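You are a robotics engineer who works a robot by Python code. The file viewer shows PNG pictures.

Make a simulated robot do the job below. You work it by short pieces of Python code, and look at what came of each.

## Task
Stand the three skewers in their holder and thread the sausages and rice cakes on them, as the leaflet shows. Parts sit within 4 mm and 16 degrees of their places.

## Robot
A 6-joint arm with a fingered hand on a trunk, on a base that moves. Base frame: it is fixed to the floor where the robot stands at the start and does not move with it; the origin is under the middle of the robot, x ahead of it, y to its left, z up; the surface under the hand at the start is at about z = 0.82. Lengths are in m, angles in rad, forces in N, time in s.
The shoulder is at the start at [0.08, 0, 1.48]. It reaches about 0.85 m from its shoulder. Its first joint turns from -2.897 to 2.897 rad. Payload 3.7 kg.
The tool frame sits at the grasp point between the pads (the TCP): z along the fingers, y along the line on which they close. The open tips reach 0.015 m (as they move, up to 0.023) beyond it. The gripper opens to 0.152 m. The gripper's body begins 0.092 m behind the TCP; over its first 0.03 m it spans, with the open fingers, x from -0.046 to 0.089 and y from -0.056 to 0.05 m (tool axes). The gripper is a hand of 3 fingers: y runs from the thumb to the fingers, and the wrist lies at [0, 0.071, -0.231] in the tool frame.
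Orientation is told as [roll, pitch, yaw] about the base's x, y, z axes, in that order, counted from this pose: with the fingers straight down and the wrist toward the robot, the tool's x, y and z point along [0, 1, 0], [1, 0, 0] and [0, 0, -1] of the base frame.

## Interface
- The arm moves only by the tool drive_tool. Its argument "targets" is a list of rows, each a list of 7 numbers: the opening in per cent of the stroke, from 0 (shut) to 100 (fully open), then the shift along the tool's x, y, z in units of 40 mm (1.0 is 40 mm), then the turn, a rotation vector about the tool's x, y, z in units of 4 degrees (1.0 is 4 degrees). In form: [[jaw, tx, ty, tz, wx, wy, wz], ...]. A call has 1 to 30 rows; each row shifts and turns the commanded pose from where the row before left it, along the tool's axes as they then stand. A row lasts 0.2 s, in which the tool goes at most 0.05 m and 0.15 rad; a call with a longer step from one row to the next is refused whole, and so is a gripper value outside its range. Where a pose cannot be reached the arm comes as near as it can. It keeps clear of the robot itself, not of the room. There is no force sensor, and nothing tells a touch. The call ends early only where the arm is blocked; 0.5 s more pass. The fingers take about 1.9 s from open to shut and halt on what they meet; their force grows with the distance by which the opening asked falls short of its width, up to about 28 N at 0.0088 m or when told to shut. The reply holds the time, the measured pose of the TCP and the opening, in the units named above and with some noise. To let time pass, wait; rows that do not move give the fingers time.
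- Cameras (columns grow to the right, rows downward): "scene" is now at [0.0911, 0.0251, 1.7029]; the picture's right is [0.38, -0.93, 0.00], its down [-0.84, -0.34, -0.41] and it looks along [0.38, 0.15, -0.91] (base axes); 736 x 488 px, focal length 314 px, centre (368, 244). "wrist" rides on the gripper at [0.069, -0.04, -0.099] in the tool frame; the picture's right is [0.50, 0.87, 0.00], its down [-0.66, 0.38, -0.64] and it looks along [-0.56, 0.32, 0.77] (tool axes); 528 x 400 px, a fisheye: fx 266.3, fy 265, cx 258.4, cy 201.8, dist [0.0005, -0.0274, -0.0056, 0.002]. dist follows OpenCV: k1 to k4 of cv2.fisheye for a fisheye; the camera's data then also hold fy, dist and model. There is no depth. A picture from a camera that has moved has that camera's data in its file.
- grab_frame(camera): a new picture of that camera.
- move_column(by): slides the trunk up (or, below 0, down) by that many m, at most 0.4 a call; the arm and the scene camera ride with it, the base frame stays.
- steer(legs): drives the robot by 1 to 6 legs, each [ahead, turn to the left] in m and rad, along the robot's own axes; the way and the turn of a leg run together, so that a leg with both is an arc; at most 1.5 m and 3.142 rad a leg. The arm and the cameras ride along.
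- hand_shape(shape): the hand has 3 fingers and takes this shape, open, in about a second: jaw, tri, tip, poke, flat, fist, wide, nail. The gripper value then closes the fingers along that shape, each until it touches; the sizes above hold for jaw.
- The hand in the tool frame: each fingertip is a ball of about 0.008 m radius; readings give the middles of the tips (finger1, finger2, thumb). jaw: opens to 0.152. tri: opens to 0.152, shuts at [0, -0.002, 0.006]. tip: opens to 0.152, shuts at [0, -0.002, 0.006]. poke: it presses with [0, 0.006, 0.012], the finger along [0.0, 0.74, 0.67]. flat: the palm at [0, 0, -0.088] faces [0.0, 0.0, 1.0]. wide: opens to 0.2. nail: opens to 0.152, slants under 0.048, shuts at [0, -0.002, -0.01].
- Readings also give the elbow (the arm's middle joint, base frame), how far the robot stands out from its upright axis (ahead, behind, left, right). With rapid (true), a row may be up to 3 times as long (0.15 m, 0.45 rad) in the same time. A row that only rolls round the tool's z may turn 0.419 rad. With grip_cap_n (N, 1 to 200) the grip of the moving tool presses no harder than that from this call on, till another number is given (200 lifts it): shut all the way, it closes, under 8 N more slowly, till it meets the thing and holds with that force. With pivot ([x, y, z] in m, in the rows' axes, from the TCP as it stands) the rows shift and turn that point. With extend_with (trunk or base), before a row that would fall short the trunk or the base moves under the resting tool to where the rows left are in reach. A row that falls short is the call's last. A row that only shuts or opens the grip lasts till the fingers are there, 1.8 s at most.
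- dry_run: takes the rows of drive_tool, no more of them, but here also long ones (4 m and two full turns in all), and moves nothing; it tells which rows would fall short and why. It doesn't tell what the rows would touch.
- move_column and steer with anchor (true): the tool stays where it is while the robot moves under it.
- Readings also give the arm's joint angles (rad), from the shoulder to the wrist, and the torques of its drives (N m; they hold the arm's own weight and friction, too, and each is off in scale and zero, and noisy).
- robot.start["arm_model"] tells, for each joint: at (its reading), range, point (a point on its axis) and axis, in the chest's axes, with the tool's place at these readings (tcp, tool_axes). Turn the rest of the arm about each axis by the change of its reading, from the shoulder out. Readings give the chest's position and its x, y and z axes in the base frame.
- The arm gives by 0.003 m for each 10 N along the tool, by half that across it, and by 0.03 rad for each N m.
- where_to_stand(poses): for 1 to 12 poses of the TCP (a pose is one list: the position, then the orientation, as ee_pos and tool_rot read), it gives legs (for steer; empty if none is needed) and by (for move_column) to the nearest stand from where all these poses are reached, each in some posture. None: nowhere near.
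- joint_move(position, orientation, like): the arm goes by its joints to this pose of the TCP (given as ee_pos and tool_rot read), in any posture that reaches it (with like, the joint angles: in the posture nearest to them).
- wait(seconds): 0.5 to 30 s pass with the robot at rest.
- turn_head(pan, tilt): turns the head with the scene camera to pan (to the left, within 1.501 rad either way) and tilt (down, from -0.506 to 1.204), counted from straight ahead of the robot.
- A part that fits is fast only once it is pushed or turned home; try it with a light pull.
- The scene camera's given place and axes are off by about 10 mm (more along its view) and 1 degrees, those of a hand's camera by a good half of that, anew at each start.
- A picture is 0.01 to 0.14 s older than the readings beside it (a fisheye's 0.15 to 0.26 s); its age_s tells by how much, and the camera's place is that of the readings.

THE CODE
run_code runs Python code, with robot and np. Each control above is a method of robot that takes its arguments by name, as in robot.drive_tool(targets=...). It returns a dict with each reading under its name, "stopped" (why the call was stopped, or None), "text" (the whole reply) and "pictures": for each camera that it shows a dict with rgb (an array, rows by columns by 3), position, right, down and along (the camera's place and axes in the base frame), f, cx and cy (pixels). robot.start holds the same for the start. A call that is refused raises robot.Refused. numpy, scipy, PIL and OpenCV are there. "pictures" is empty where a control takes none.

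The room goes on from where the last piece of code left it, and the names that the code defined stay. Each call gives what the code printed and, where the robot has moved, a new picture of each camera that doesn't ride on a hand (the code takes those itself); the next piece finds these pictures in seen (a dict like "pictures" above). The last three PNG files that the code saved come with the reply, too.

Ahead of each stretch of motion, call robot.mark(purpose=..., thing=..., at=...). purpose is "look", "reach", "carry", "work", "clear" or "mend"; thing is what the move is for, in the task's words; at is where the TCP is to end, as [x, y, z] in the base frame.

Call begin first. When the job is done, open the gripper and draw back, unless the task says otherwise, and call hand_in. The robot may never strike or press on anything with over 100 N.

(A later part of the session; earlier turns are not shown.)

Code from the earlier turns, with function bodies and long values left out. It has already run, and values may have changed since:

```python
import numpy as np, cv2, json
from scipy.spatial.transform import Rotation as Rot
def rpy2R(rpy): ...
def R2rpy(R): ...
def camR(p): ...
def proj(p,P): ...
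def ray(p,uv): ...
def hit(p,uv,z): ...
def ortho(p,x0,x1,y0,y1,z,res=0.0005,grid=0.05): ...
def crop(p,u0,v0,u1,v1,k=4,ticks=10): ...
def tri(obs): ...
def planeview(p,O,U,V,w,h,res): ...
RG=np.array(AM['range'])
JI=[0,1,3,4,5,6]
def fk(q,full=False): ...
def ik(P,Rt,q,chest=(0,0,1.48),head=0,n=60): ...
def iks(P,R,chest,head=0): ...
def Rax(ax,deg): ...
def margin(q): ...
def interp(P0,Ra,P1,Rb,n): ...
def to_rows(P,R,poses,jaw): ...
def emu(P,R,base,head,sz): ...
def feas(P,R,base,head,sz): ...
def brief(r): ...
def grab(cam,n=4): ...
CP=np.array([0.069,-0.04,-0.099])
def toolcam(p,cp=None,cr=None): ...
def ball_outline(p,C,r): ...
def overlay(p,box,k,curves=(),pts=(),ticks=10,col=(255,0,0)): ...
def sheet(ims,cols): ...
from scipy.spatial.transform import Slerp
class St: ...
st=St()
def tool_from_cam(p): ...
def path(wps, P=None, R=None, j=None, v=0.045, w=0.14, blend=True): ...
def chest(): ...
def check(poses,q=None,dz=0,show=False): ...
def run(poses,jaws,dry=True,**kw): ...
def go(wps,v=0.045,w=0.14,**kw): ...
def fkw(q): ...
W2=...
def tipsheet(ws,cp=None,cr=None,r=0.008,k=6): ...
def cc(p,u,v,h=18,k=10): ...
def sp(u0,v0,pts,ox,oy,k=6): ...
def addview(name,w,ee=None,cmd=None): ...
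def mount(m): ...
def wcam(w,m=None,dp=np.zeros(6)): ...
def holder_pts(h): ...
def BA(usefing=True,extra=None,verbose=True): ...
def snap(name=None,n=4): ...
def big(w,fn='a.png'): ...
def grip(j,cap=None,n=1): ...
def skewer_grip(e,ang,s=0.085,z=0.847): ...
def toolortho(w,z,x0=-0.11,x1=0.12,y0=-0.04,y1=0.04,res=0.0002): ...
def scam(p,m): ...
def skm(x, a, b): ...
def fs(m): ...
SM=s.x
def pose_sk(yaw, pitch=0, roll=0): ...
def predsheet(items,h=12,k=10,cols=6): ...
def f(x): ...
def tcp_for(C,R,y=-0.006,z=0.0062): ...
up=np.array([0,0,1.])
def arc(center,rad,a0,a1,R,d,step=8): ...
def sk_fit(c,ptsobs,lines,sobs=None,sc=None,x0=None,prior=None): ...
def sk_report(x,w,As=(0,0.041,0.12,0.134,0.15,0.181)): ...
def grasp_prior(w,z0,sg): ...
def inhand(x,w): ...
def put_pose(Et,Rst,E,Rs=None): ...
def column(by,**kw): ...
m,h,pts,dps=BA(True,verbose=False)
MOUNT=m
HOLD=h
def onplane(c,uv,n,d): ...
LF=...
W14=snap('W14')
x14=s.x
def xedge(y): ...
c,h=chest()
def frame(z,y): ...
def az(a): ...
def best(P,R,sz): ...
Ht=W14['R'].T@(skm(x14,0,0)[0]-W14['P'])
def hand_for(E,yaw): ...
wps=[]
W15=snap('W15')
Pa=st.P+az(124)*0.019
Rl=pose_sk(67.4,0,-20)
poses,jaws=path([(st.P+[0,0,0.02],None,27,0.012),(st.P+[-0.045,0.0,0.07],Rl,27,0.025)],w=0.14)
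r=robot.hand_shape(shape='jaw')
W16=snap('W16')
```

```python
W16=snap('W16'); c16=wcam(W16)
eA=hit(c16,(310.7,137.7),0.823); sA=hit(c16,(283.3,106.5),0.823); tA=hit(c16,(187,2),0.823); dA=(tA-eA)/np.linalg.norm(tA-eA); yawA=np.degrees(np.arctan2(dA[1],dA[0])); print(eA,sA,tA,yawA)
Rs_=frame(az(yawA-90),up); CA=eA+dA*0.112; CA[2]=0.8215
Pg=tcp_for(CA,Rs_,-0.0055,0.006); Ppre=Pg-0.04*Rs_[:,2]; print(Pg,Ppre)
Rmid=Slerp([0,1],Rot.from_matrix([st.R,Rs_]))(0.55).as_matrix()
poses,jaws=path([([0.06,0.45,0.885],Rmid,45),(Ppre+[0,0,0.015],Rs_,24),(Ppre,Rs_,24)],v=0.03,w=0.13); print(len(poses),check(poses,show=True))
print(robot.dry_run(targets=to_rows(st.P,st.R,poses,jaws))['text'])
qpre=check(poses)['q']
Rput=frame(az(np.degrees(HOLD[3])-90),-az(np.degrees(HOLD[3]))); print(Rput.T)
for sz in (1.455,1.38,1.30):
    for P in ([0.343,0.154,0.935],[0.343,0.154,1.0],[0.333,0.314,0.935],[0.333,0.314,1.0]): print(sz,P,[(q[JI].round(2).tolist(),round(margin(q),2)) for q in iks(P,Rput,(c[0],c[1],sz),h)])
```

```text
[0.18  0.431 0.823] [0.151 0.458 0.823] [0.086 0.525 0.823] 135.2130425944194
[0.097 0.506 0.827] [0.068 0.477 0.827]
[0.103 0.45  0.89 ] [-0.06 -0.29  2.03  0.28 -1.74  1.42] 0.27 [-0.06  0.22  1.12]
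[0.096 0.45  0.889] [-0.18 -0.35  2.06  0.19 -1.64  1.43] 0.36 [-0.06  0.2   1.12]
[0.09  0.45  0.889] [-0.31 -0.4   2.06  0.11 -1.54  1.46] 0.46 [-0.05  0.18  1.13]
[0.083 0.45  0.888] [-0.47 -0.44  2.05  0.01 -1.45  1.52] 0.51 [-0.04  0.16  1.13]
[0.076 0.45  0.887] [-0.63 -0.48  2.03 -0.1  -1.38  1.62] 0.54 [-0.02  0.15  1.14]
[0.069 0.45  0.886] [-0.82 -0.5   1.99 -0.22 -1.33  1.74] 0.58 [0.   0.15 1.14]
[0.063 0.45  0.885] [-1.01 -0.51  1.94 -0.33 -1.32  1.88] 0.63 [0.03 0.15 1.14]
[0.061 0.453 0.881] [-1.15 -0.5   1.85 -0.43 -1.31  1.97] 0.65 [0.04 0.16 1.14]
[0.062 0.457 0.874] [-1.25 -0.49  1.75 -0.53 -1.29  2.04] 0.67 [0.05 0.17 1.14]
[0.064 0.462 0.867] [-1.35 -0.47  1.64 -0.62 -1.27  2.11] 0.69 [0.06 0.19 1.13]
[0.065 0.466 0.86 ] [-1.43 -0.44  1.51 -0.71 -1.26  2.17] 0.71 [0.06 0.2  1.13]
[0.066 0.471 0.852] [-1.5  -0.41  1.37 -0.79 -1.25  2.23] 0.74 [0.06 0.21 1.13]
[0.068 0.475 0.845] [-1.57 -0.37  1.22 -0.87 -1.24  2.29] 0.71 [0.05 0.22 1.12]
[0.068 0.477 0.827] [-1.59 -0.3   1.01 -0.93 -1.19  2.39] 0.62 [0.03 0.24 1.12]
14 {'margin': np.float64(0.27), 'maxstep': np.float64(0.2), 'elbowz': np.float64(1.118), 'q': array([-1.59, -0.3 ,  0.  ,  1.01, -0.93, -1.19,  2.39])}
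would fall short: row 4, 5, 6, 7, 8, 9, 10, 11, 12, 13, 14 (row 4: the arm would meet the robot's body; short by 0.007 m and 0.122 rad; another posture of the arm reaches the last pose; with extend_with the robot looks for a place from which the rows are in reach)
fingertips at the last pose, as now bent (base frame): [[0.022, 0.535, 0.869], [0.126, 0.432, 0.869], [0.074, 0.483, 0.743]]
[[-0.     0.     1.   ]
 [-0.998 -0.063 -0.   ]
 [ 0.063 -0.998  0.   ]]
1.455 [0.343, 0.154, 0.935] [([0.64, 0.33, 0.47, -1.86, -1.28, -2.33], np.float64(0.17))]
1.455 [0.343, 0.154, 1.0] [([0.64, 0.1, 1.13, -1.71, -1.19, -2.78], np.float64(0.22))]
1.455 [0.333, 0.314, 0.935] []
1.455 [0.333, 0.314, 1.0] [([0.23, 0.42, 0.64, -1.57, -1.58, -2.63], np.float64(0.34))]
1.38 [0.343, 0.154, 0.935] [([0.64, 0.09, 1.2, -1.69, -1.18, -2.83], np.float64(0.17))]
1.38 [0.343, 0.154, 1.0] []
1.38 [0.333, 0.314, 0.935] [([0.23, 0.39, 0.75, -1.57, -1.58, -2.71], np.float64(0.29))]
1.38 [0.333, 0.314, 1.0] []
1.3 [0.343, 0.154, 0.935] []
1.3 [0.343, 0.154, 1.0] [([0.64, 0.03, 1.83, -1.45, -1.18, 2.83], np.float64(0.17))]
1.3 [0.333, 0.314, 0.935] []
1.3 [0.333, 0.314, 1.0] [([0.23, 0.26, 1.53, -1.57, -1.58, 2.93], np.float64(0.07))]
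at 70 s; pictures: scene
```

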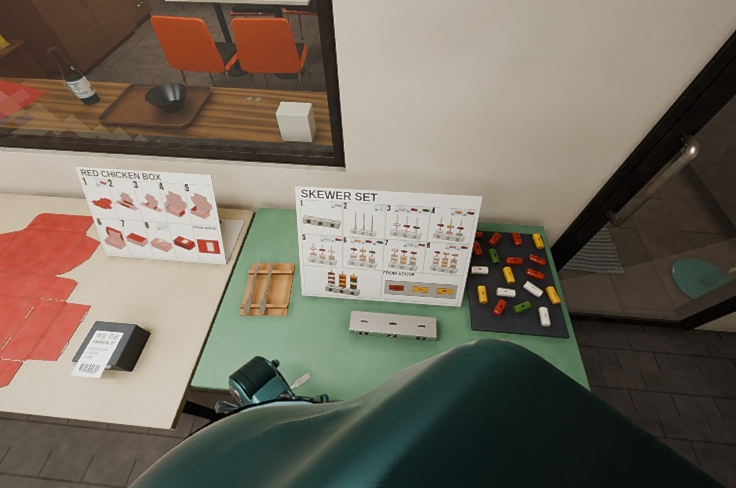

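```python
def Rz_(deg): return Rax('z',deg)
def track(poses,q,chz):
    out=[]; RG7=RG[6].copy(); RG[6]=[-9,9]
    for P,R in poses:
        q,e=ik(P,R,q,(c[0],c[1],chz),h,30); el=Rot.from_euler('z',h).apply(fk(q,True)[2][2]); ahead=fk(q,True)[2][2][:2]
        out.append(np.r_[q[JI],e,ahead])
    RG[6]=RG7; return np.array(out)
for k in (0,-60,60):
    Rk=Rs_@Rz_(k); Rpk=Rput@Rz_(k)
    print('variant',k,'tip in tool',(Rk.T@dA).round(2),'wrist up at put',(Rpk[:,1]*0.071)[2].round(3),'cam up at put',(Rpk@CP)[2].round(3))
    for sz in (1.455,1.38):
        qs=iks(Ppre,Rk,(c[0],c[1],sz),h)
        for q in qs:
            Rv_=frame(az(25),az(-65))@Rz_(k)
            poses,_=path([([0.15,0.52,0.90],Rk,0),([0.27,0.48,1.0],Rv_,0),([0.343,0.154,1.0],Rpk,0),([0.343,0.154,0.935],Rpk,0)],P=Ppre,R=Rk,j=0)
            o=track(poses,q,sz)
            print('  ',sz,'grasp',q[JI].round(2),'elbow',o[0,7:].round(2),'end',o[-1,:6].round(2),'q7',o[:,5].min().round(2),o[:,5].max().round(2),'q6',o[:,4].min().round(2),o[:,4].max().round(2),'err',o[:,6].max().round(3),'step',np.abs(np.diff(o[:,:6],axis=0)).max().round(2))
```

```text
variant 0 tip in tool [1. 0. 0.] wrist up at put 0.0 cam up at put 0.069
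   1.455 grasp [-1.59 -0.3   1.01 -0.93 -1.19  2.39] elbow [ 0.04 -0.09] end [ 0.63  2.16  0.03  2.86 -2.01 -5.16] q7 -5.21 2.09 q6 -2.01 -0.1 err 1.266 step 2.18
   1.455 grasp [ 1.55 -0.58  1.01 -1.72  0.85  0.58] elbow [0.15 0.17] end [ 2.86 -0.72  0.92 -1.82  0.96  1.48] q7 0.61 2.55 q6 0.96 0.96 err 0.442 step 0.36
   1.38 grasp [-1.59 -0.49  1.52 -0.86 -1.39  2.13] elbow [ 0.01 -0.14] end [ 0.6   2.16  0.03  2.86 -2.01 -5.01] q7 -5.07 1.81 q6 -2.01 -0.23 err 1.192 step 2.5
   1.38 grasp [ 1.55 -0.81  1.52 -1.94  0.93  0.92] elbow [0.16 0.22] end [ 2.86 -0.98  1.46 -1.86  0.96  1.68] q7 0.84 2.69 q6 0.96 0.96 err 0.438 step 0.29
variant -60 tip in tool [0.5  0.87 0.  ] wrist up at put 0.061 cam up at put -0.0
   1.455 grasp [-1.49  0.13  0.24 -0.76 -1.5   1.73] elbow [0.16 0.25] end [ 0.51  2.16  0.03 -2.07 -1.76  9.  ] q7 7.72 9.0 q6 -2.01 -0.93 err 1.192 step 1.28
   1.38 grasp [-1.49 -0.27  1.22 -0.82 -1.93  1.3 ] elbow [ 0.05 -0.08] end [ 0.68  0.13  1.38 -0.98 -1.43  2.19] q7 0.38 2.19 q6 -1.82 -0.68 err 0.0 step 0.33
variant 60 tip in tool [ 0.5  -0.87  0.  ] wrist up at put -0.061 cam up at put 0.069
   1.455 grasp [ 0.88 -0.33  0.67  1.72 -1.17 -1.63] elbow [-0.02 -0.  ] end [ 0.57  2.16  0.03  2.86 -2.01 -4.2 ] q7 -4.24 -0.49 q6 -2.01 -0.72 err 1.152 step 2.33
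   1.38 grasp [ 0.88 -0.62  1.34  1.55 -1.15 -1.21] elbow [-0.09 -0.  ] end [ 0.55  2.16  0.03  2.86 -2.01 -4.1 ] q7 -4.15 -0.41 q6 -2.01 -0.5 err 1.078 step 1.77
at 70 s; pictures: none, as the robot has not moved
```

```python
def jpath(qs,v=0.04,w=0.13,endpose=None):
    # poses along a joint-space polyline, tied to the commanded pose at the start (and endpose at the end)
    qs=[np.array(q,float) for q in qs]; dense=[]
    for a,b in zip(qs[:-1],qs[1:]): dense+=[a+(b-a)*t for t in np.linspace(0,1,40,endpoint=False)]
    dense.append(qs[-1]); ps=[fkw(q) for q in dense]; n=len(ps)
    d0=st.P-ps[0][0]; r0=Rot.from_matrix(st.R@ps[0][1].T).as_rotvec()
    d1,r1=(np.zeros(3),np.zeros(3)) if endpose is None else (endpose[0]-ps[-1][0],Rot.from_matrix(endpose[1]@ps[-1][1].T).as_rotvec())
    wps=[(P+d0*(1-t)+d1*t,Rot.from_rotvec(r0*(1-t)+r1*t).as_matrix()@R,None) for (P,R),t in zip(ps,np.linspace(0,1,n))][1:]
    return path(wps,v=v,w=w)[0]
Rk=Rs_@Rz_(-60); nL=np.array([0.866,-0.5,0]); tL=np.array([0.5,0.866,0]); print('pair side',Rk@nL,'tip',Rk@tL)
CA=eA+dA*0.122; CA[2]=0.8215
Pg=CA-Rk@(nL*-0.0045+np.array([0,0,0.006])); Ppre=Pg-0.035*Rk[:,2]; print(Pg,Ppre)
DZ=0.06; c,h=chest()
qg,e=ik(Ppre+[0,0,DZ],Rk,[-1.49,-0.2,0,1.1,-0.8,-1.8,1.4],c,h); print(qg,e)
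poses=jpath([st.last['joint angles'],qg],endpose=(Ppre+[0,0,DZ],Rk)); n=len(poses); jaws=list(np.interp(np.arange(1,n+1),[0,n*0.6],[100,16]))
for P,R in poses: print(P,R[:,2])
print(check(poses)); print(robot.dry_run(targets=to_rows(st.P,st.R,poses,jaws))['text'])
```

```text
pair side [ 0. -0. -1.] tip [-0.71   0.704 -0.   ]
[0.09  0.513 0.817] [0.065 0.488 0.817]
[-1.446 -0.175  0.     1.017 -0.83  -1.823  1.367] 1.6362380494425166e-05
[0.101 0.443 0.877] [ 0.36  -0.185 -0.914]
[0.095 0.436 0.865] [ 0.415 -0.226 -0.881]
[0.091 0.428 0.856] [ 0.478 -0.253 -0.841]
[0.09  0.422 0.848] [ 0.545 -0.264 -0.796]
[0.089 0.417 0.843] [ 0.614 -0.26  -0.745]
[0.09  0.413 0.84 ] [ 0.682 -0.24  -0.691]
[0.092 0.411 0.838] [ 0.746 -0.205 -0.633]
[0.094 0.411 0.838] [ 0.804 -0.155 -0.574]
[0.097 0.413 0.839] [ 0.854 -0.093 -0.512]
[0.099 0.417 0.841] [ 0.893 -0.02  -0.45 ]
[0.1   0.422 0.843] [ 0.92   0.063 -0.388]
[0.1   0.429 0.847] [ 0.933  0.152 -0.326]
[0.099 0.438 0.851] [ 0.932  0.247 -0.266]
[0.096 0.447 0.856] [ 0.916  0.344 -0.207]
[0.091 0.457 0.861] [ 0.885  0.441 -0.151]
[0.084 0.467 0.866] [ 0.839  0.535 -0.097]
[0.076 0.478 0.872] [ 0.779  0.626 -0.047]
[0.065 0.488 0.877] [0.704 0.71  0.   ]
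{'margin': np.float64(0.18), 'maxstep': np.float64(0.1), 'elbowz': np.float64(1.113), 'q': array([-1.45, -0.18,  0.  ,  1.02, -0.83, -1.82,  1.37])}
every row is in reach
fingertips at the last pose, as now bent (base frame): [[0.019, 0.545, 0.835], [0.071, 0.494, 0.961], [0.122, 0.442, 0.835]]
at 70 s; pictures: scene
```

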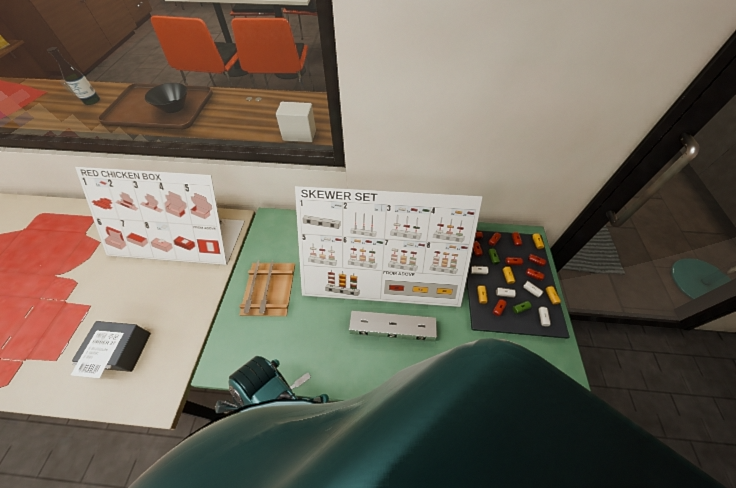

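```python
tc=toolcam(W2,*mount(MOUNT)); print(onplane(tc,(44.5,184.5),np.array([1,0,0.]),0.0125),onplane(tc,(70,120.5),np.array([1,0,0.]),0.010))
def handpts(j):
    f=j/100; tip=(0.008+0.076*f,0.006); dip=(np.interp(f,[0,0.27,1],[0.021,0.042,0.085]),np.interp(f,[0,0.27,1],[-0.014,-0.016,-0.018])); pip=(np.interp(f,[0,0.27,1],[0.04,0.057,0.07]),-0.047); mcp=(0.036,-0.105)
    out=[]
    for a in np.radians([30,150,-90]):
        ch=[(*tip,0.009),(*dip,0.0105),(*pip,0.013),(*mcp,0.014)]
        for A,B in zip(ch[:-1],ch[1:]):
            for t in (0,0.33,0.66):
                r_,z_,ra=np.array(A)*(1-t)+np.array(B)*t; out.append([r_*np.cos(a),r_*np.sin(a),z_,ra])
    out+=[[0,-0.003,-0.135,0.053],[0,0.025,-0.175,0.048],[0,0.071,-0.231,0.058],[0.069,-0.04,-0.105,0.024]]
    return np.array(out)
nLf=np.cross(LF['TL']-LF['BL'],LF['BR']-LF['BL']); nLf/=np.linalg.norm(nLf); nLf*=-np.sign(nLf[0])
uLf=(LF['BR']-LF['BL']); uLf[2]=0; wLf=np.linalg.norm(uLf); uLf/=wLf; vLf=np.cross(nLf,uLf); vLf*=np.sign(vLf[2])
def boxdist(Q,lo,hi): return np.linalg.norm(np.maximum(0,np.maximum(np.array(lo)-Q,Q-np.array(hi))),axis=1)
def segdist(Q,A,B): t=np.clip((Q-A)@(B-A)/((B-A)@(B-A)),0,1); return np.linalg.norm(Q-A-t[:,None]*(B-A),axis=1)
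SEGS={}
def clear(poses,jaws):
    out={}
    Rh_=Rax('z',np.degrees(HOLD[3])); jj=jaws if hasattr(jaws,'__len__') else [jaws]*len(poses)
    for i,((P,R),j) in enumerate(zip(poses,jj)):
        H=handpts(j); Q=P+H[:,:3]@R.T; ra=H[:,3]
        d={'table':boxdist((Q-[0.123,0.5,0])@Rh_,[0,-0.81,0.785],[0.62,0.235,0.82]),
           'holder':boxdist((Q-[HOLD[0],HOLD[1],0])@Rh_,[-0.028,-0.12,0.8],[0.028,0.12,0.856]),
           'leaflet':boxdist((Q-LF['BL'])@np.array([uLf,vLf,nLf]).T,[0,0,-0.004],[wLf,0.342,0.0])}
        for k,(A,B) in SEGS.items(): d[k]=segdist(Q,np.array(A),np.array(B))-0.004
        for k,v in d.items():
            v=v-ra; m_=v.min()
            if k not in out or m_*1000<out[k][0]: out[k]=(round(m_*1000,1),i,int(v.argmin()))
    return {k:(float(v[0]),v[1],v[2]) for k,v in out.items()}
SEGS={'A':(eA,eA+dA*0.181)}
poses0=jpath([st.last['joint angles'],qg],endpose=(Ppre+[0,0,DZ],Rk)); n=len(poses0)
poses=[(P+np.array([-0.005,0.01,0.05])*np.sin(np.pi*min(1,(i+1)/n))**0.7,R) for i,(P,R) in enumerate(poses0)]; poses[-1]=poses0[-1]
jaws=[16]*n; jreal=np.interp(np.arange(1,n+1),[1,10],[100,16])
print(check(poses),clear(poses,jreal)); print(robot.dry_run(targets=to_rows(st.P,st.R,poses,jaws))['text'])
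print(clear([(Ppre+[0,0,z],Rk) for z in np.linspace(DZ,0,7)],16),clear([(Pg,Rk)],16))
```

```text
[ 0.012 -0.067 -0.051] [ 0.01  -0.08  -0.018]
{'margin': -1, 'maxstep': np.float64(0.15), 'elbowz': np.float64(1.113), 'q': array([-1.45, -0.18,  0.  ,  1.02, -0.83, -1.82,  1.37])} {'table': (52.7, 4, 0), 'holder': (187.1, 0, 9), 'leaflet': (240.3, 0, 0), 'A': (43.2, 17, 0)}
every row is in reach
fingertips at the last pose, as now bent (base frame): [[0.018, 0.545, 0.835], [0.07, 0.494, 0.961], [0.122, 0.443, 0.835]]
{'table': (33.7, 5, 18), 'holder': (242.0, 5, 24), 'leaflet': (310.9, 4, 18), 'A': (22.2, 4, 0)} {'table': (7.5, 0, 18), 'holder': (228.3, 0, 24), 'leaflet': (285.4, 0, 18), 'A': (1.2, 0, 9)}
at 70 s; pictures: scene
```

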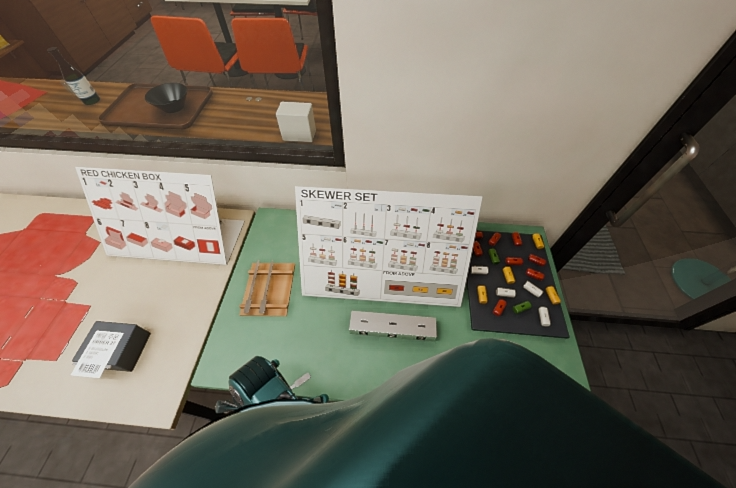

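```python
poses=[(P+np.array([-0.005,0.01,0.035])*np.sin(np.pi*min(1,(i+1)/n))**0.7,R) for i,(P,R) in enumerate(poses0)]; poses[-1]=poses0[-1]
print(check(poses),clear(poses,jreal))
robot.mark(purpose='reach',thing='skewer',at=Pg.tolist())
run(poses,jaws)
column(-DZ)
W17=snap('W17'); big(W17); print(st.last['fingertips'],st.last['joint angles'])
c17=wcam(W17); A=np.array([eA+dA*a for a in np.linspace(0,0.181,30)]); sd=np.cross(up,dA)*0.0041
overlay(W17,(0,0,528,400),2,[proj(c17,A+sd-[0,0,0.003]),proj(c17,A-sd-[0,0,0.003])],ticks=20).save('b.png')
```

```text
{'margin': np.float64(0.04), 'maxstep': np.float64(0.12), 'elbowz': np.float64(1.113), 'q': array([-1.45, -0.18,  0.  ,  1.02, -0.83, -1.82,  1.37])} {'table': (40.7, 4, 0), 'holder': (186.0, 0, 9), 'leaflet': (239.1, 0, 0), 'A': (35.1, 4, 0)}
t 73.9 cmd [0.0648, 0.4879, 0.877] err mm [ 0.6  1.9 -0.4] rot [ 0.001 -0.002  0.001] gap 0.0241
column t 75.2 None err mm [0.8 0.6 0.7] [-0.0725, 0.2069, 1.3944] gap 0.0241
[[0.0179, 0.01, 0.0067], [-0.017, 0.0104, 0.0067], [0.0002, -0.0197, 0.0055]] [-1.426, -0.182, 0.0, 1.031, -0.843, -1.82, 1.351]
at 75 s; pictures: scene, a.png, b.png
```

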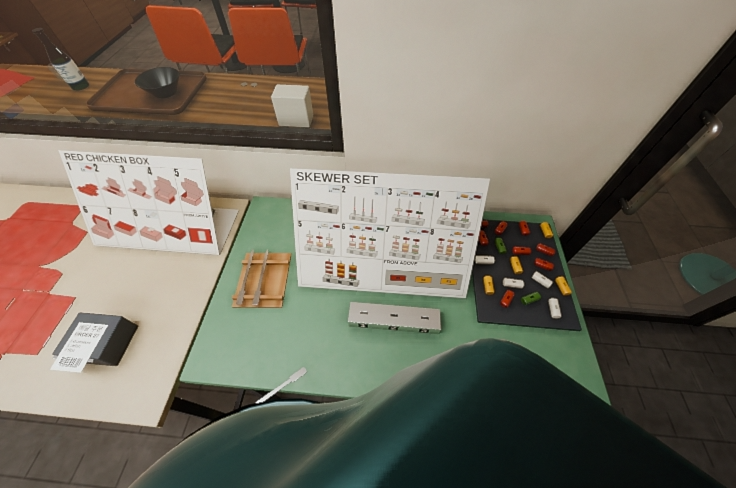

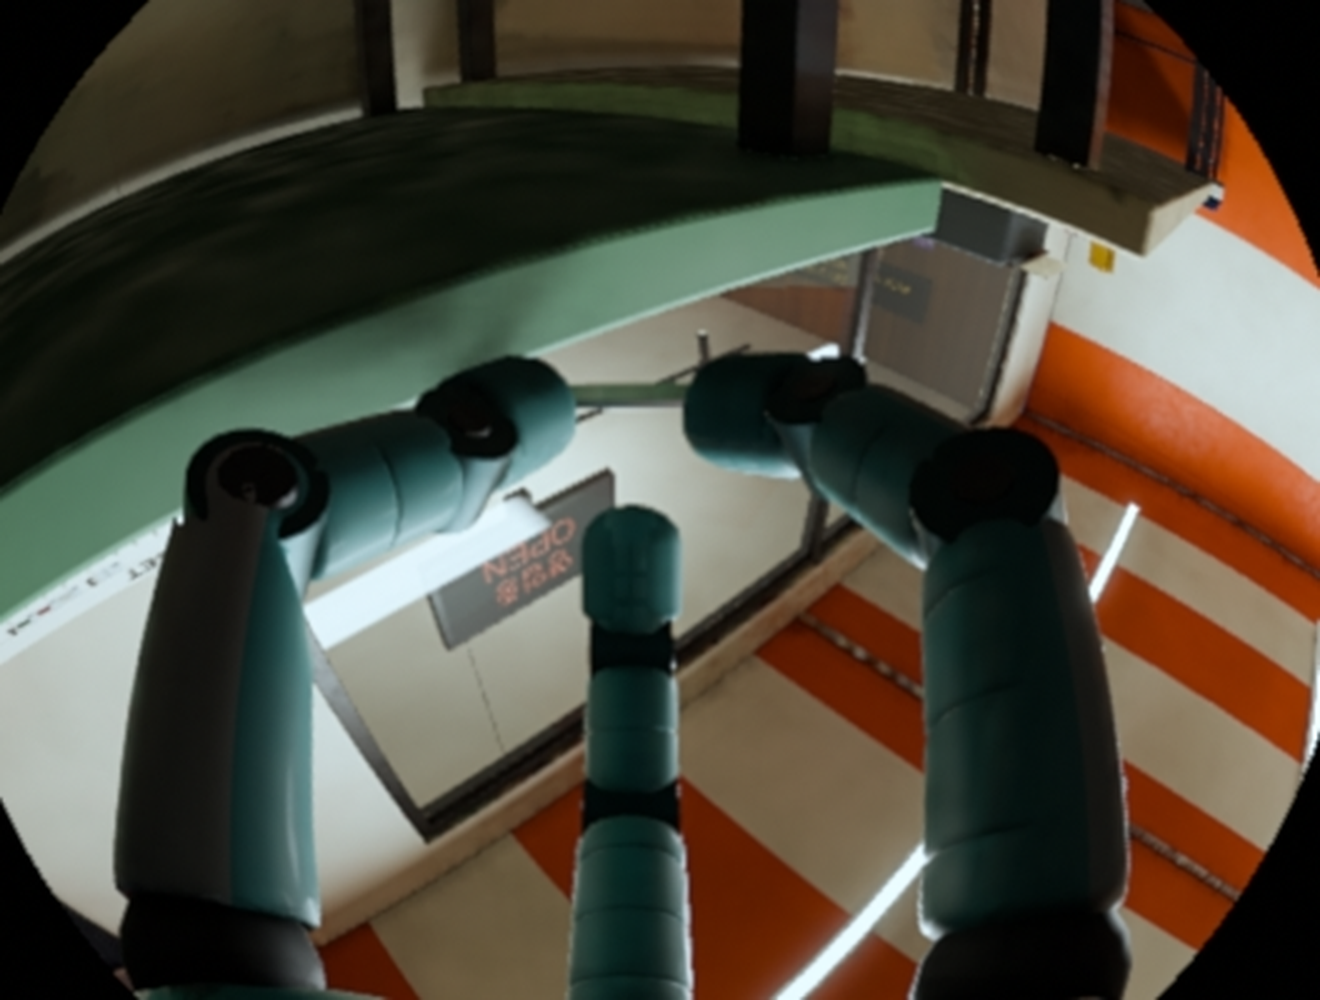

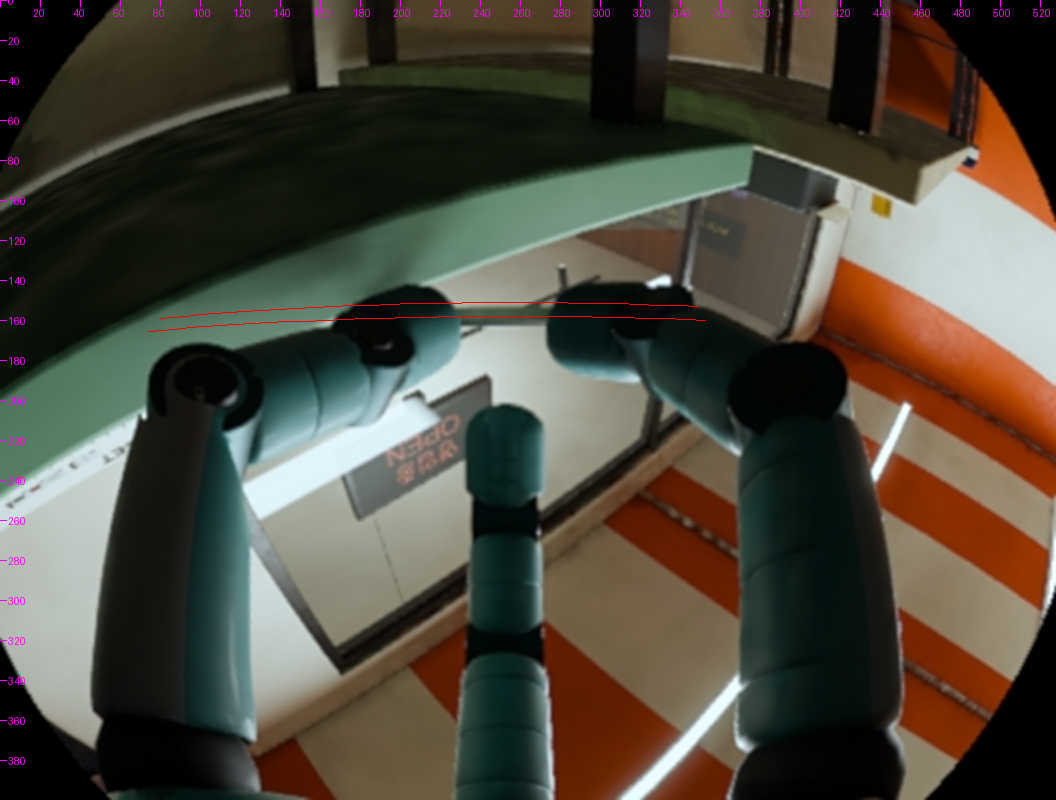

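```python
st.last=robot.wait(seconds=0.5); W17=snap('W17'); c17=wcam(W17); print(st.last['ee_pos'],tool_from_cam(W17)[0].round(4).tolist(),W17['P'].round(4).tolist())
ys=np.linspace(0.35,0.73,40); Ed=np.c_[0.123+0.063*(0.485-ys),ys,np.full(40,0.82)]
g=dict(W17); g['rgb']=(255*(W17['rgb']/255.)**0.6).astype(np.uint8)
overlay(g,(190,100,310,190),10,[proj(c17,A+sd-[0,0,0.003]),proj(c17,A-sd-[0,0,0.003]),proj(c17,A+sd),proj(c17,Ed)],ticks=5).save('a.png')
S9=grab('scene',4); ortho(scam(S9,SM),0.04,0.26,0.36,0.62,0.823,0.0003,0.02).save('b.png')
```

```text
[0.0655, 0.4886, 0.8174] [0.0653, 0.4897, 0.8178] [0.0652, 0.4887, 0.8174]
at 76 s; pictures: scene, a.png, b.png
```

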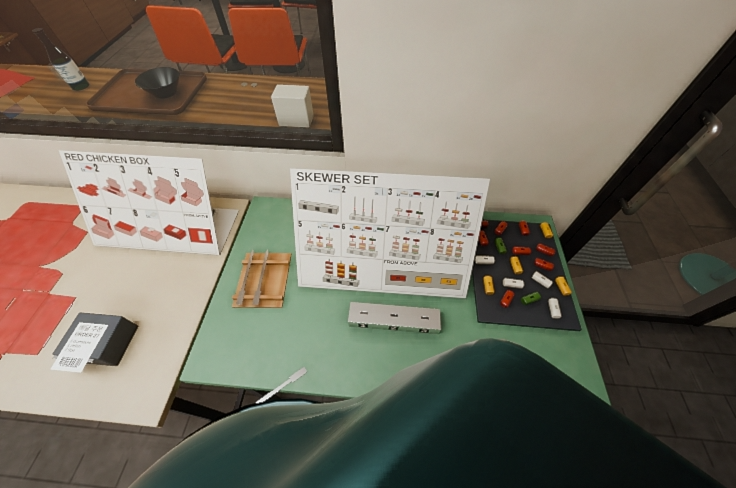

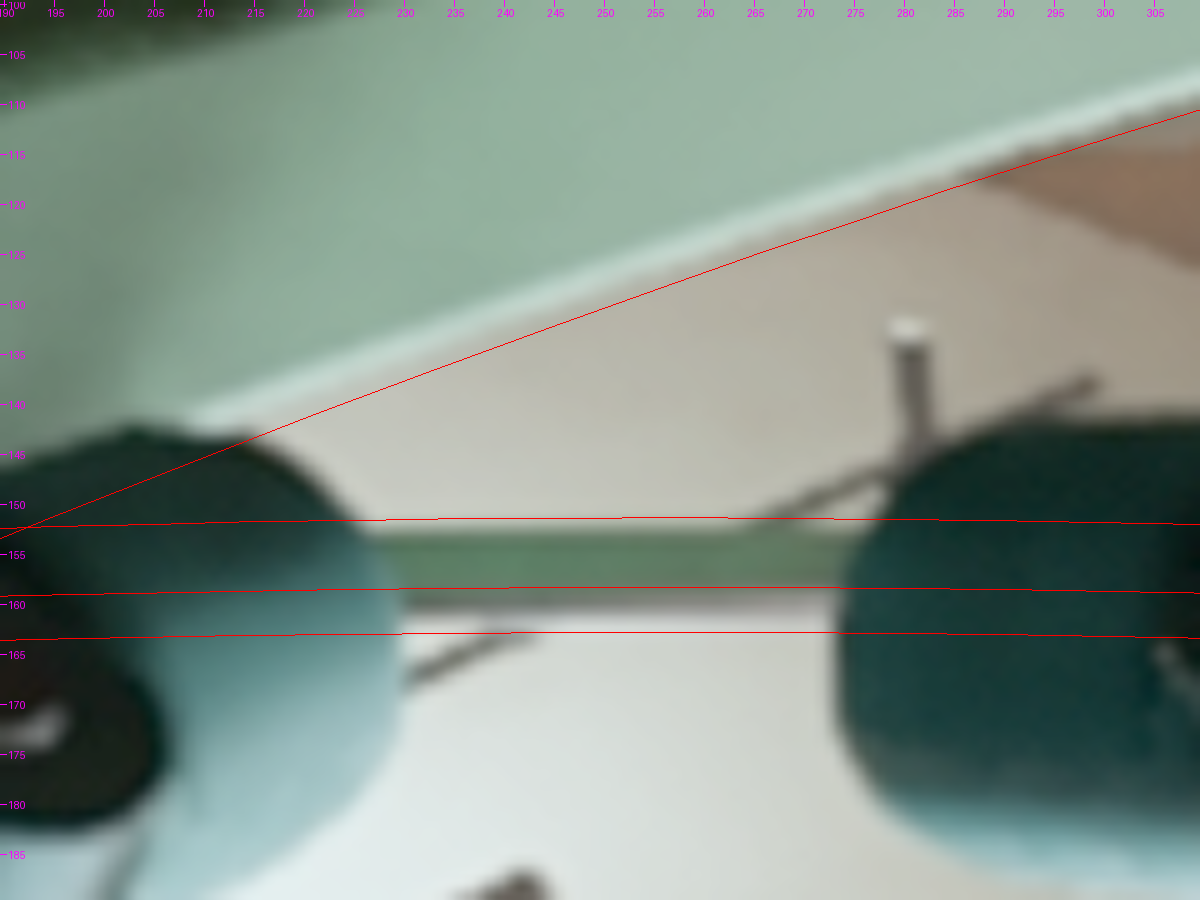

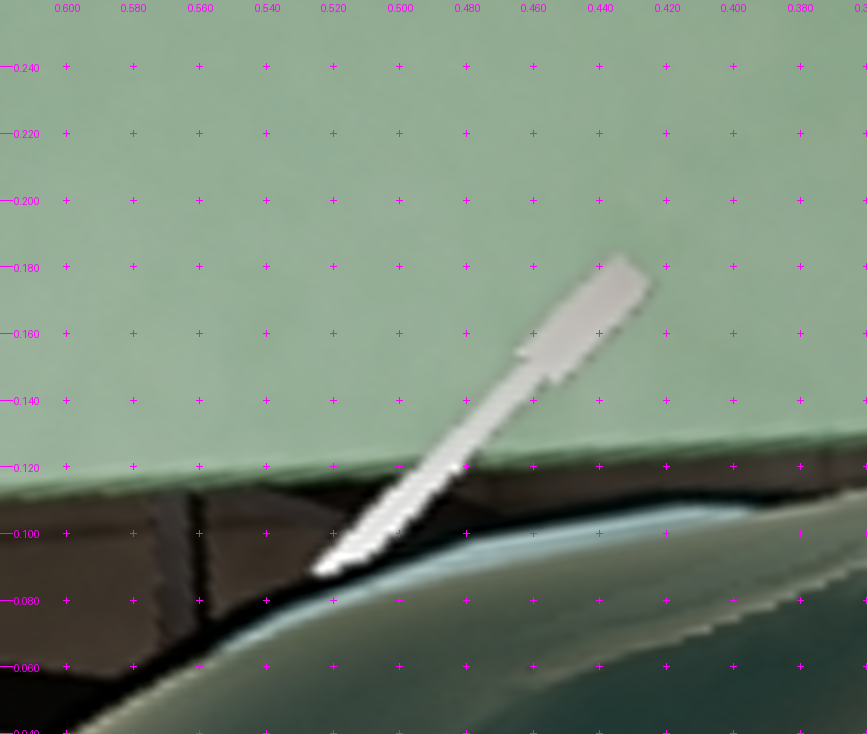

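```python
robot.mark(purpose='reach',thing='skewer',at=Pg.tolist())
go([(Pg-0.001*Rk[:,2],None,16,0.012),(Pg-0.001*Rk[:,2]+[0,0,0.002],None,16,0.004)])
grip(0,10)
robot.mark(purpose='carry',thing='skewer',at=[0.343,0.15,0.945])
go([(st.P+[0,0,0.012],None,0,0.006)])
st.last=robot.wait(seconds=1.0); print(st.last['fingertips'],st.last['finger_gap'])
W18=snap('W18'); g=dict(W18); g['rgb']=(255*(W18['rgb']/255.)**0.6).astype(np.uint8); big(g)
S9=grab('scene',4); ortho(scam(S9,SM),0.04,0.26,0.36,0.62,0.835,0.0003,0.02).save('b.png')
```

```text
t 76.8 cmd [0.0888, 0.512, 0.819] err mm [1.  1.9 0.9] rot [-0.003  0.001 -0.004] gap 0.0241
grip t 78.1 gap 0.0004 tips [[0.008, 0.0046, 0.007], [-0.0119, 0.0072, 0.0074], [0.0007, -0.0074, 0.0079]] None
t 79.0 cmd [0.0888, 0.512, 0.831] err mm [ 1.2  1.7 -0. ] rot [-0.003  0.001 -0.004] gap 0.0004
[[0.0072, 0.0045, 0.0062], [-0.0103, 0.0052, 0.0056], [0.0003, -0.0059, 0.0072]] 0.0004
at 80 s; pictures: scene, a.png, b.png
```

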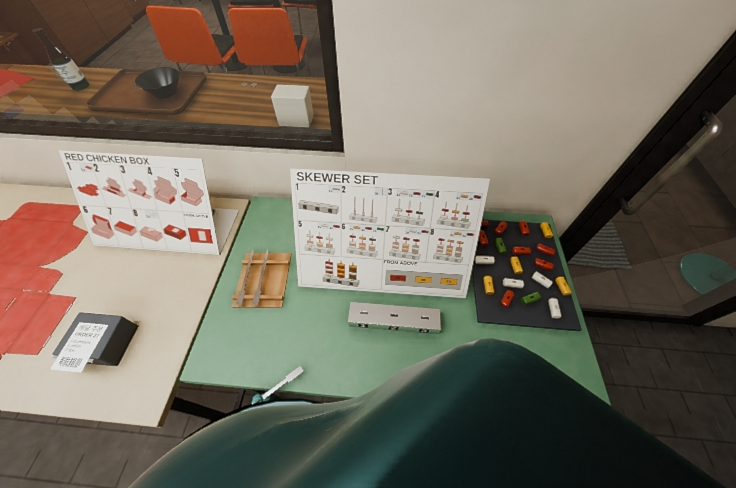

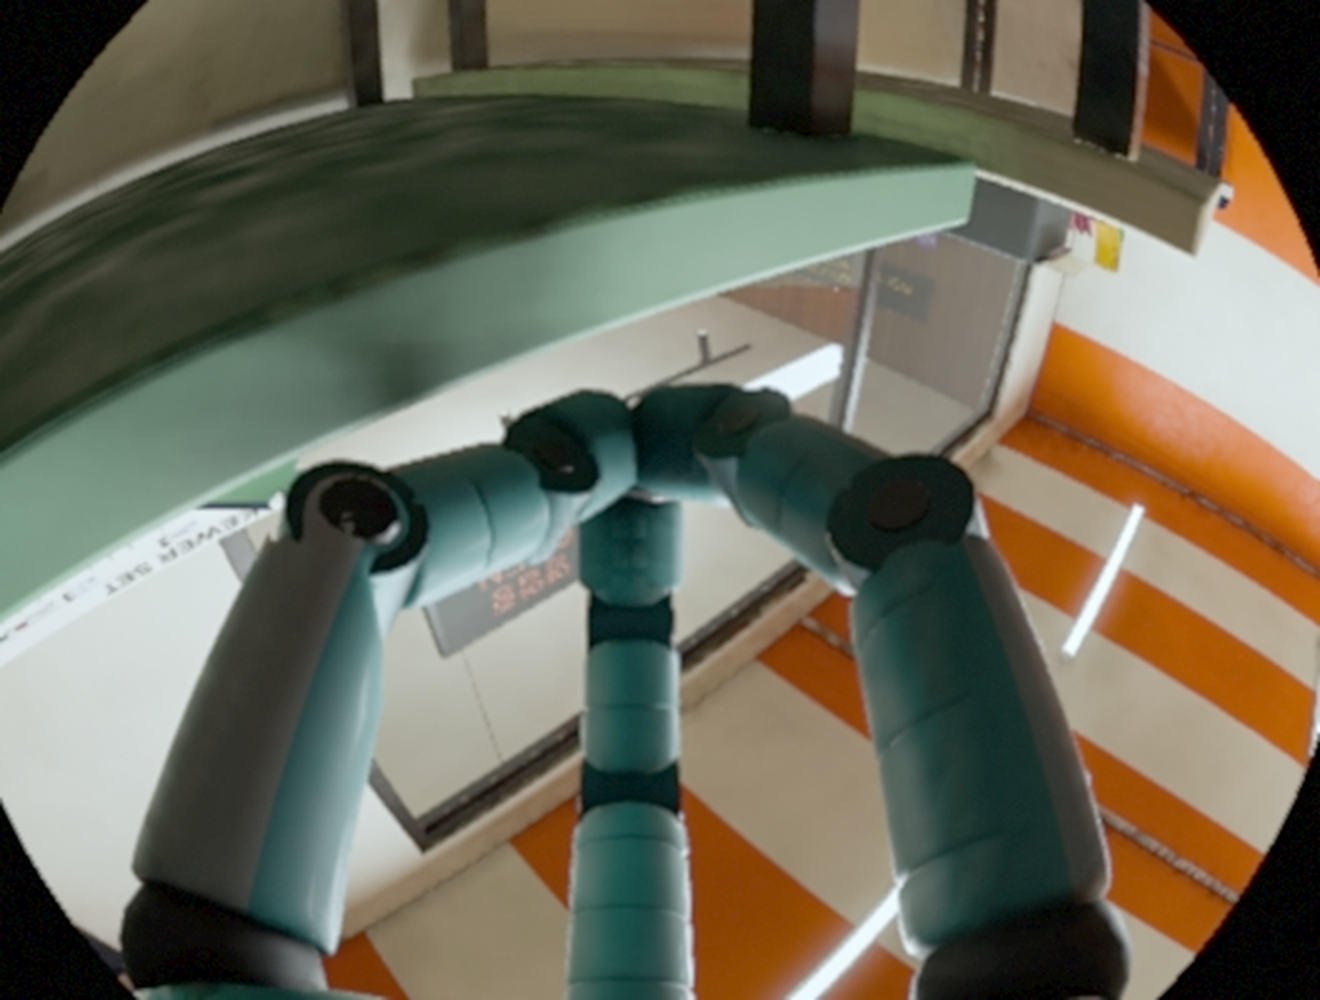

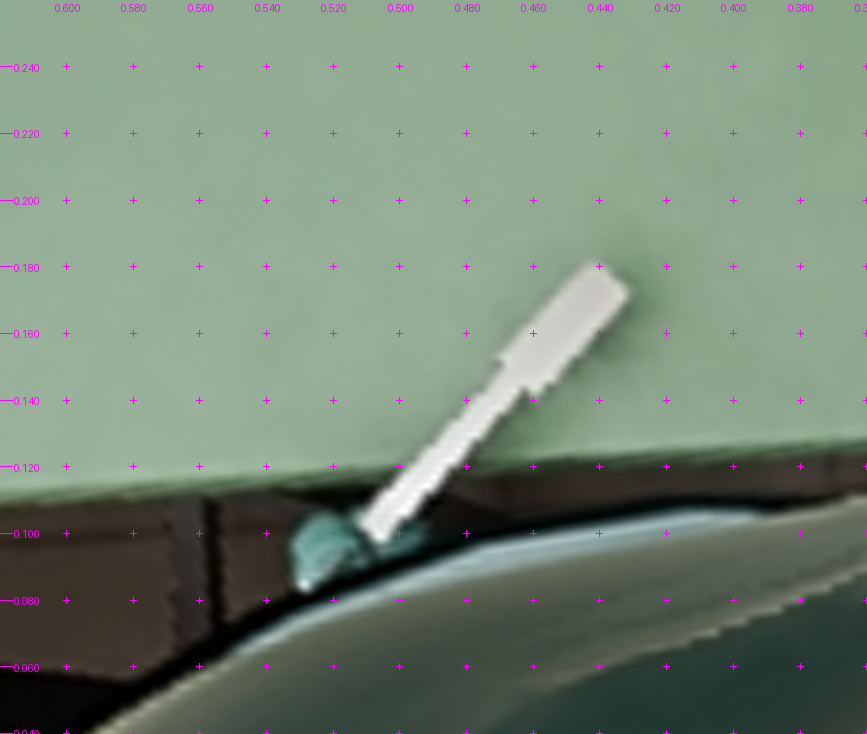

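```python
Et=-0.122*tL-0.003*nL+np.array([0,0,0.006])
Rpk=Rput@Rz_(-60); P3=pts['h3']+[0,0,0.028]-Rpk@Et; print(P3)
def Rsk(azim,tilt): return Rax('z',azim-90)@Rax('y',tilt)@frame([0,1,0],up)@Rz_(-60)   # hand level, pointing at azim; tip raised by tilt
print((Rsk(45.2,0)@tL),(Rsk(-86.4,90)@tL),np.abs(Rsk(np.degrees(HOLD[3])-90,90)-Rpk).max())
SEGS={}
wps=[([0.135,0.515,0.885],Rsk(38,20),0),([0.22,0.49,0.975],Rsk(15,65),0),([0.30,0.38,1.005],Rsk(-30,90),0),(P3,Rpk,0)]
poses,jaws=path(wps,v=0.025,w=0.11); print(len(poses),check(poses),clear(poses,0)); print(np.array([P+R@Et for P,R in poses])[::2])
print(robot.dry_run(targets=to_rows(st.P,st.R,poses[:30],jaws[:30]))['text'])
```

```text
[0.348 0.154 1.006]
[-0.71   0.705 -0.   ] [0. 0. 1.] 3.3306690738754696e-16
29 {'margin': np.float64(0.33), 'maxstep': np.float64(0.14), 'elbowz': np.float64(1.051), 'q': array([ 0.68,  0.14,  0.  ,  1.59, -0.97, -1.54,  2.01])} {'table': (14.0, 0, 20), 'holder': (94.1, 26, 27), 'leaflet': (63.5, 28, 30)}
[[0.19  0.428 0.837]
 [0.208 0.427 0.845]
 [0.218 0.424 0.847]
 [0.225 0.424 0.849]
 [0.232 0.428 0.854]
 [0.238 0.437 0.863]
 [0.249 0.425 0.868]
 [0.263 0.409 0.871]
 [0.279 0.394 0.875]
 [0.297 0.379 0.881]
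 [0.31  0.342 0.883]
 [0.319 0.293 0.883]
 [0.328 0.244 0.883]
 [0.337 0.196 0.884]
 [0.346 0.148 0.884]]
would fall short: row 7, 8, 9, 10, 11 (row 7: the arm would meet the robot's body; short by 0.007 m and 0.052 rad; another posture of the arm reaches the last pose; with extend_with the robot looks for a place from which the rows are in reach)
fingertips at the last pose, as now bent (base frame): [[0.355, 0.15, 1.013], [0.339, 0.149, 1.006], [0.354, 0.149, 1.001]]
at 80 s; pictures: scene
```

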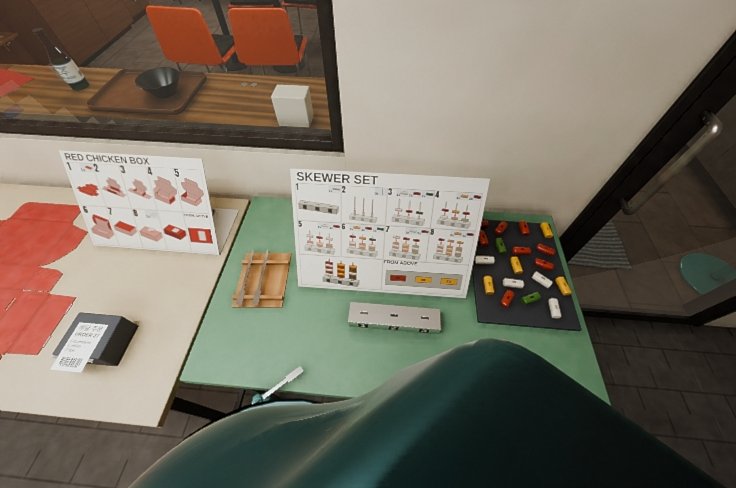

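```python
wps=[([0.135,0.55,0.885],Rsk(35,20),0),([0.21,0.565,0.975],Rsk(8,65),0),([0.29,0.42,1.005],Rsk(-35,90),0),(P3,Rpk,0)]
poses,jaws=path(wps,v=0.027,w=0.115); print(len(poses),check(poses),clear(poses,0)); print(np.array([P+R@Et for P,R in poses])[::3])
robot.mark(purpose='carry',thing='skewer',at=(P3-[0,0,0.06]).tolist())
run(poses,jaws)
st.last=robot.wait(seconds=0.5); print(st.last['fingertips'],st.last['finger_gap'])
W19=snap('W19'); big(W19); S10=grab('scene',4); crop(S10,350,230,480,345,9).save('b.png')
```

```text
29 {'margin': np.float64(0.34), 'maxstep': np.float64(0.12), 'elbowz': np.float64(1.051), 'q': array([ 0.68,  0.14,  0.  ,  1.59, -0.97, -1.54,  2.01])} {'table': (13.6, 0, 20), 'holder': (94.1, 26, 27), 'leaflet': (63.5, 28, 30)}
[[0.189 0.437 0.837]
 [0.208 0.46  0.846]
 [0.215 0.473 0.849]
 [0.22  0.498 0.859]
 [0.236 0.489 0.868]
 [0.262 0.45  0.874]
 [0.294 0.411 0.883]
 [0.309 0.331 0.883]
 [0.325 0.252 0.884]
 [0.341 0.174 0.884]]
t 86.4 cmd [0.3484, 0.154, 1.0058] err mm [ 0.5  1.7 -0.6] rot [-0.005 -0.    -0.004] gap 0.0004
[[0.0072, 0.0045, 0.0062], [-0.0103, 0.0052, 0.0056], [0.0003, -0.0059, 0.0072]] 0.0004
at 87 s; pictures: scene, a.png, b.png
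```

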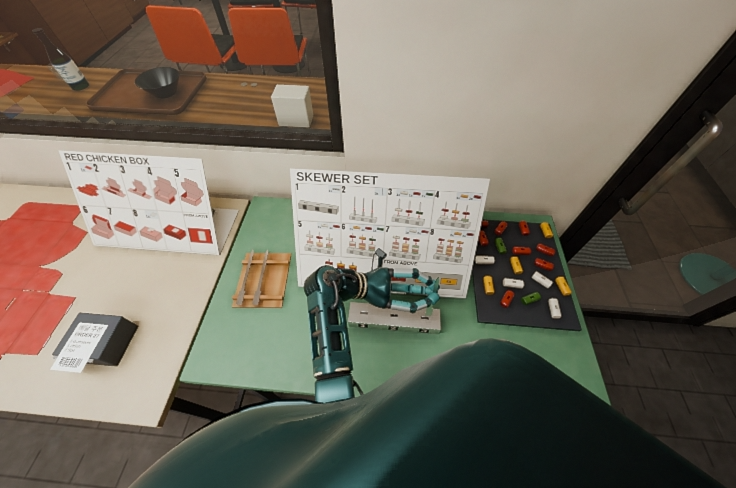

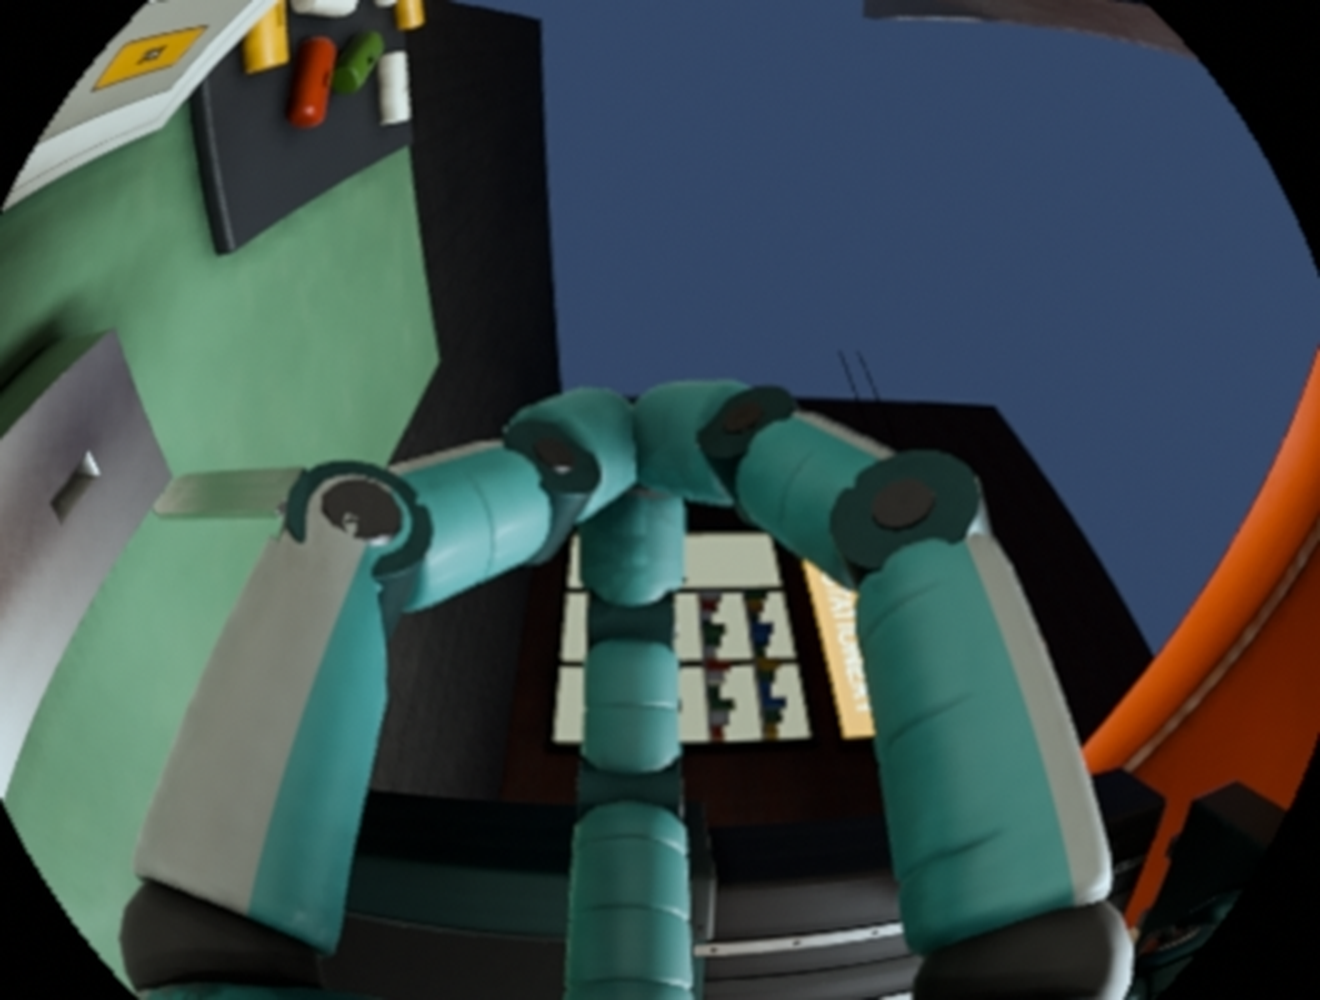

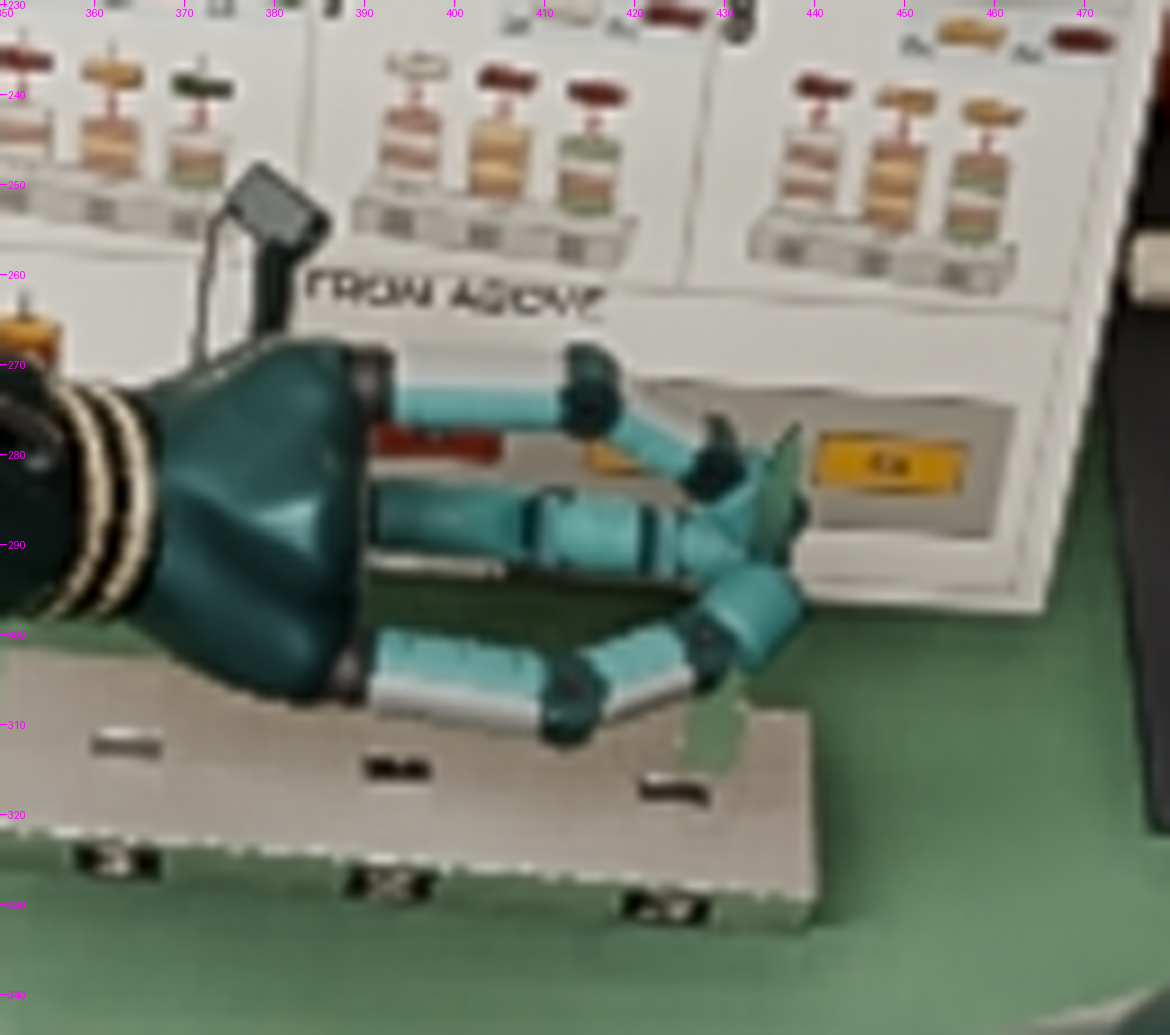

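```python
crop(W19,10,125,130,225,11,5).save('a.png')
sheet([crop(S10,415,272,447,322,20,5),crop(S10,415,300,447,336,20,5)],2).save('b.png')
c19=wcam(W19); print(proj(c19,np.array([pts[k] for k in('h3','hBR','hFR')])), proj(scam(S10,SM),np.array([pts[k] for k in('h3','hBR','hFR','h2')])))
```

```text
[[ 28.392 194.596]
 [ 44.614 130.243]
 [ 68.237 190.862]] [[424.041 317.067]
 [438.736 308.418]
 [439.621 328.65 ]
 [393.556 314.504]]
at 87 s; pictures: a.png, b.png
```

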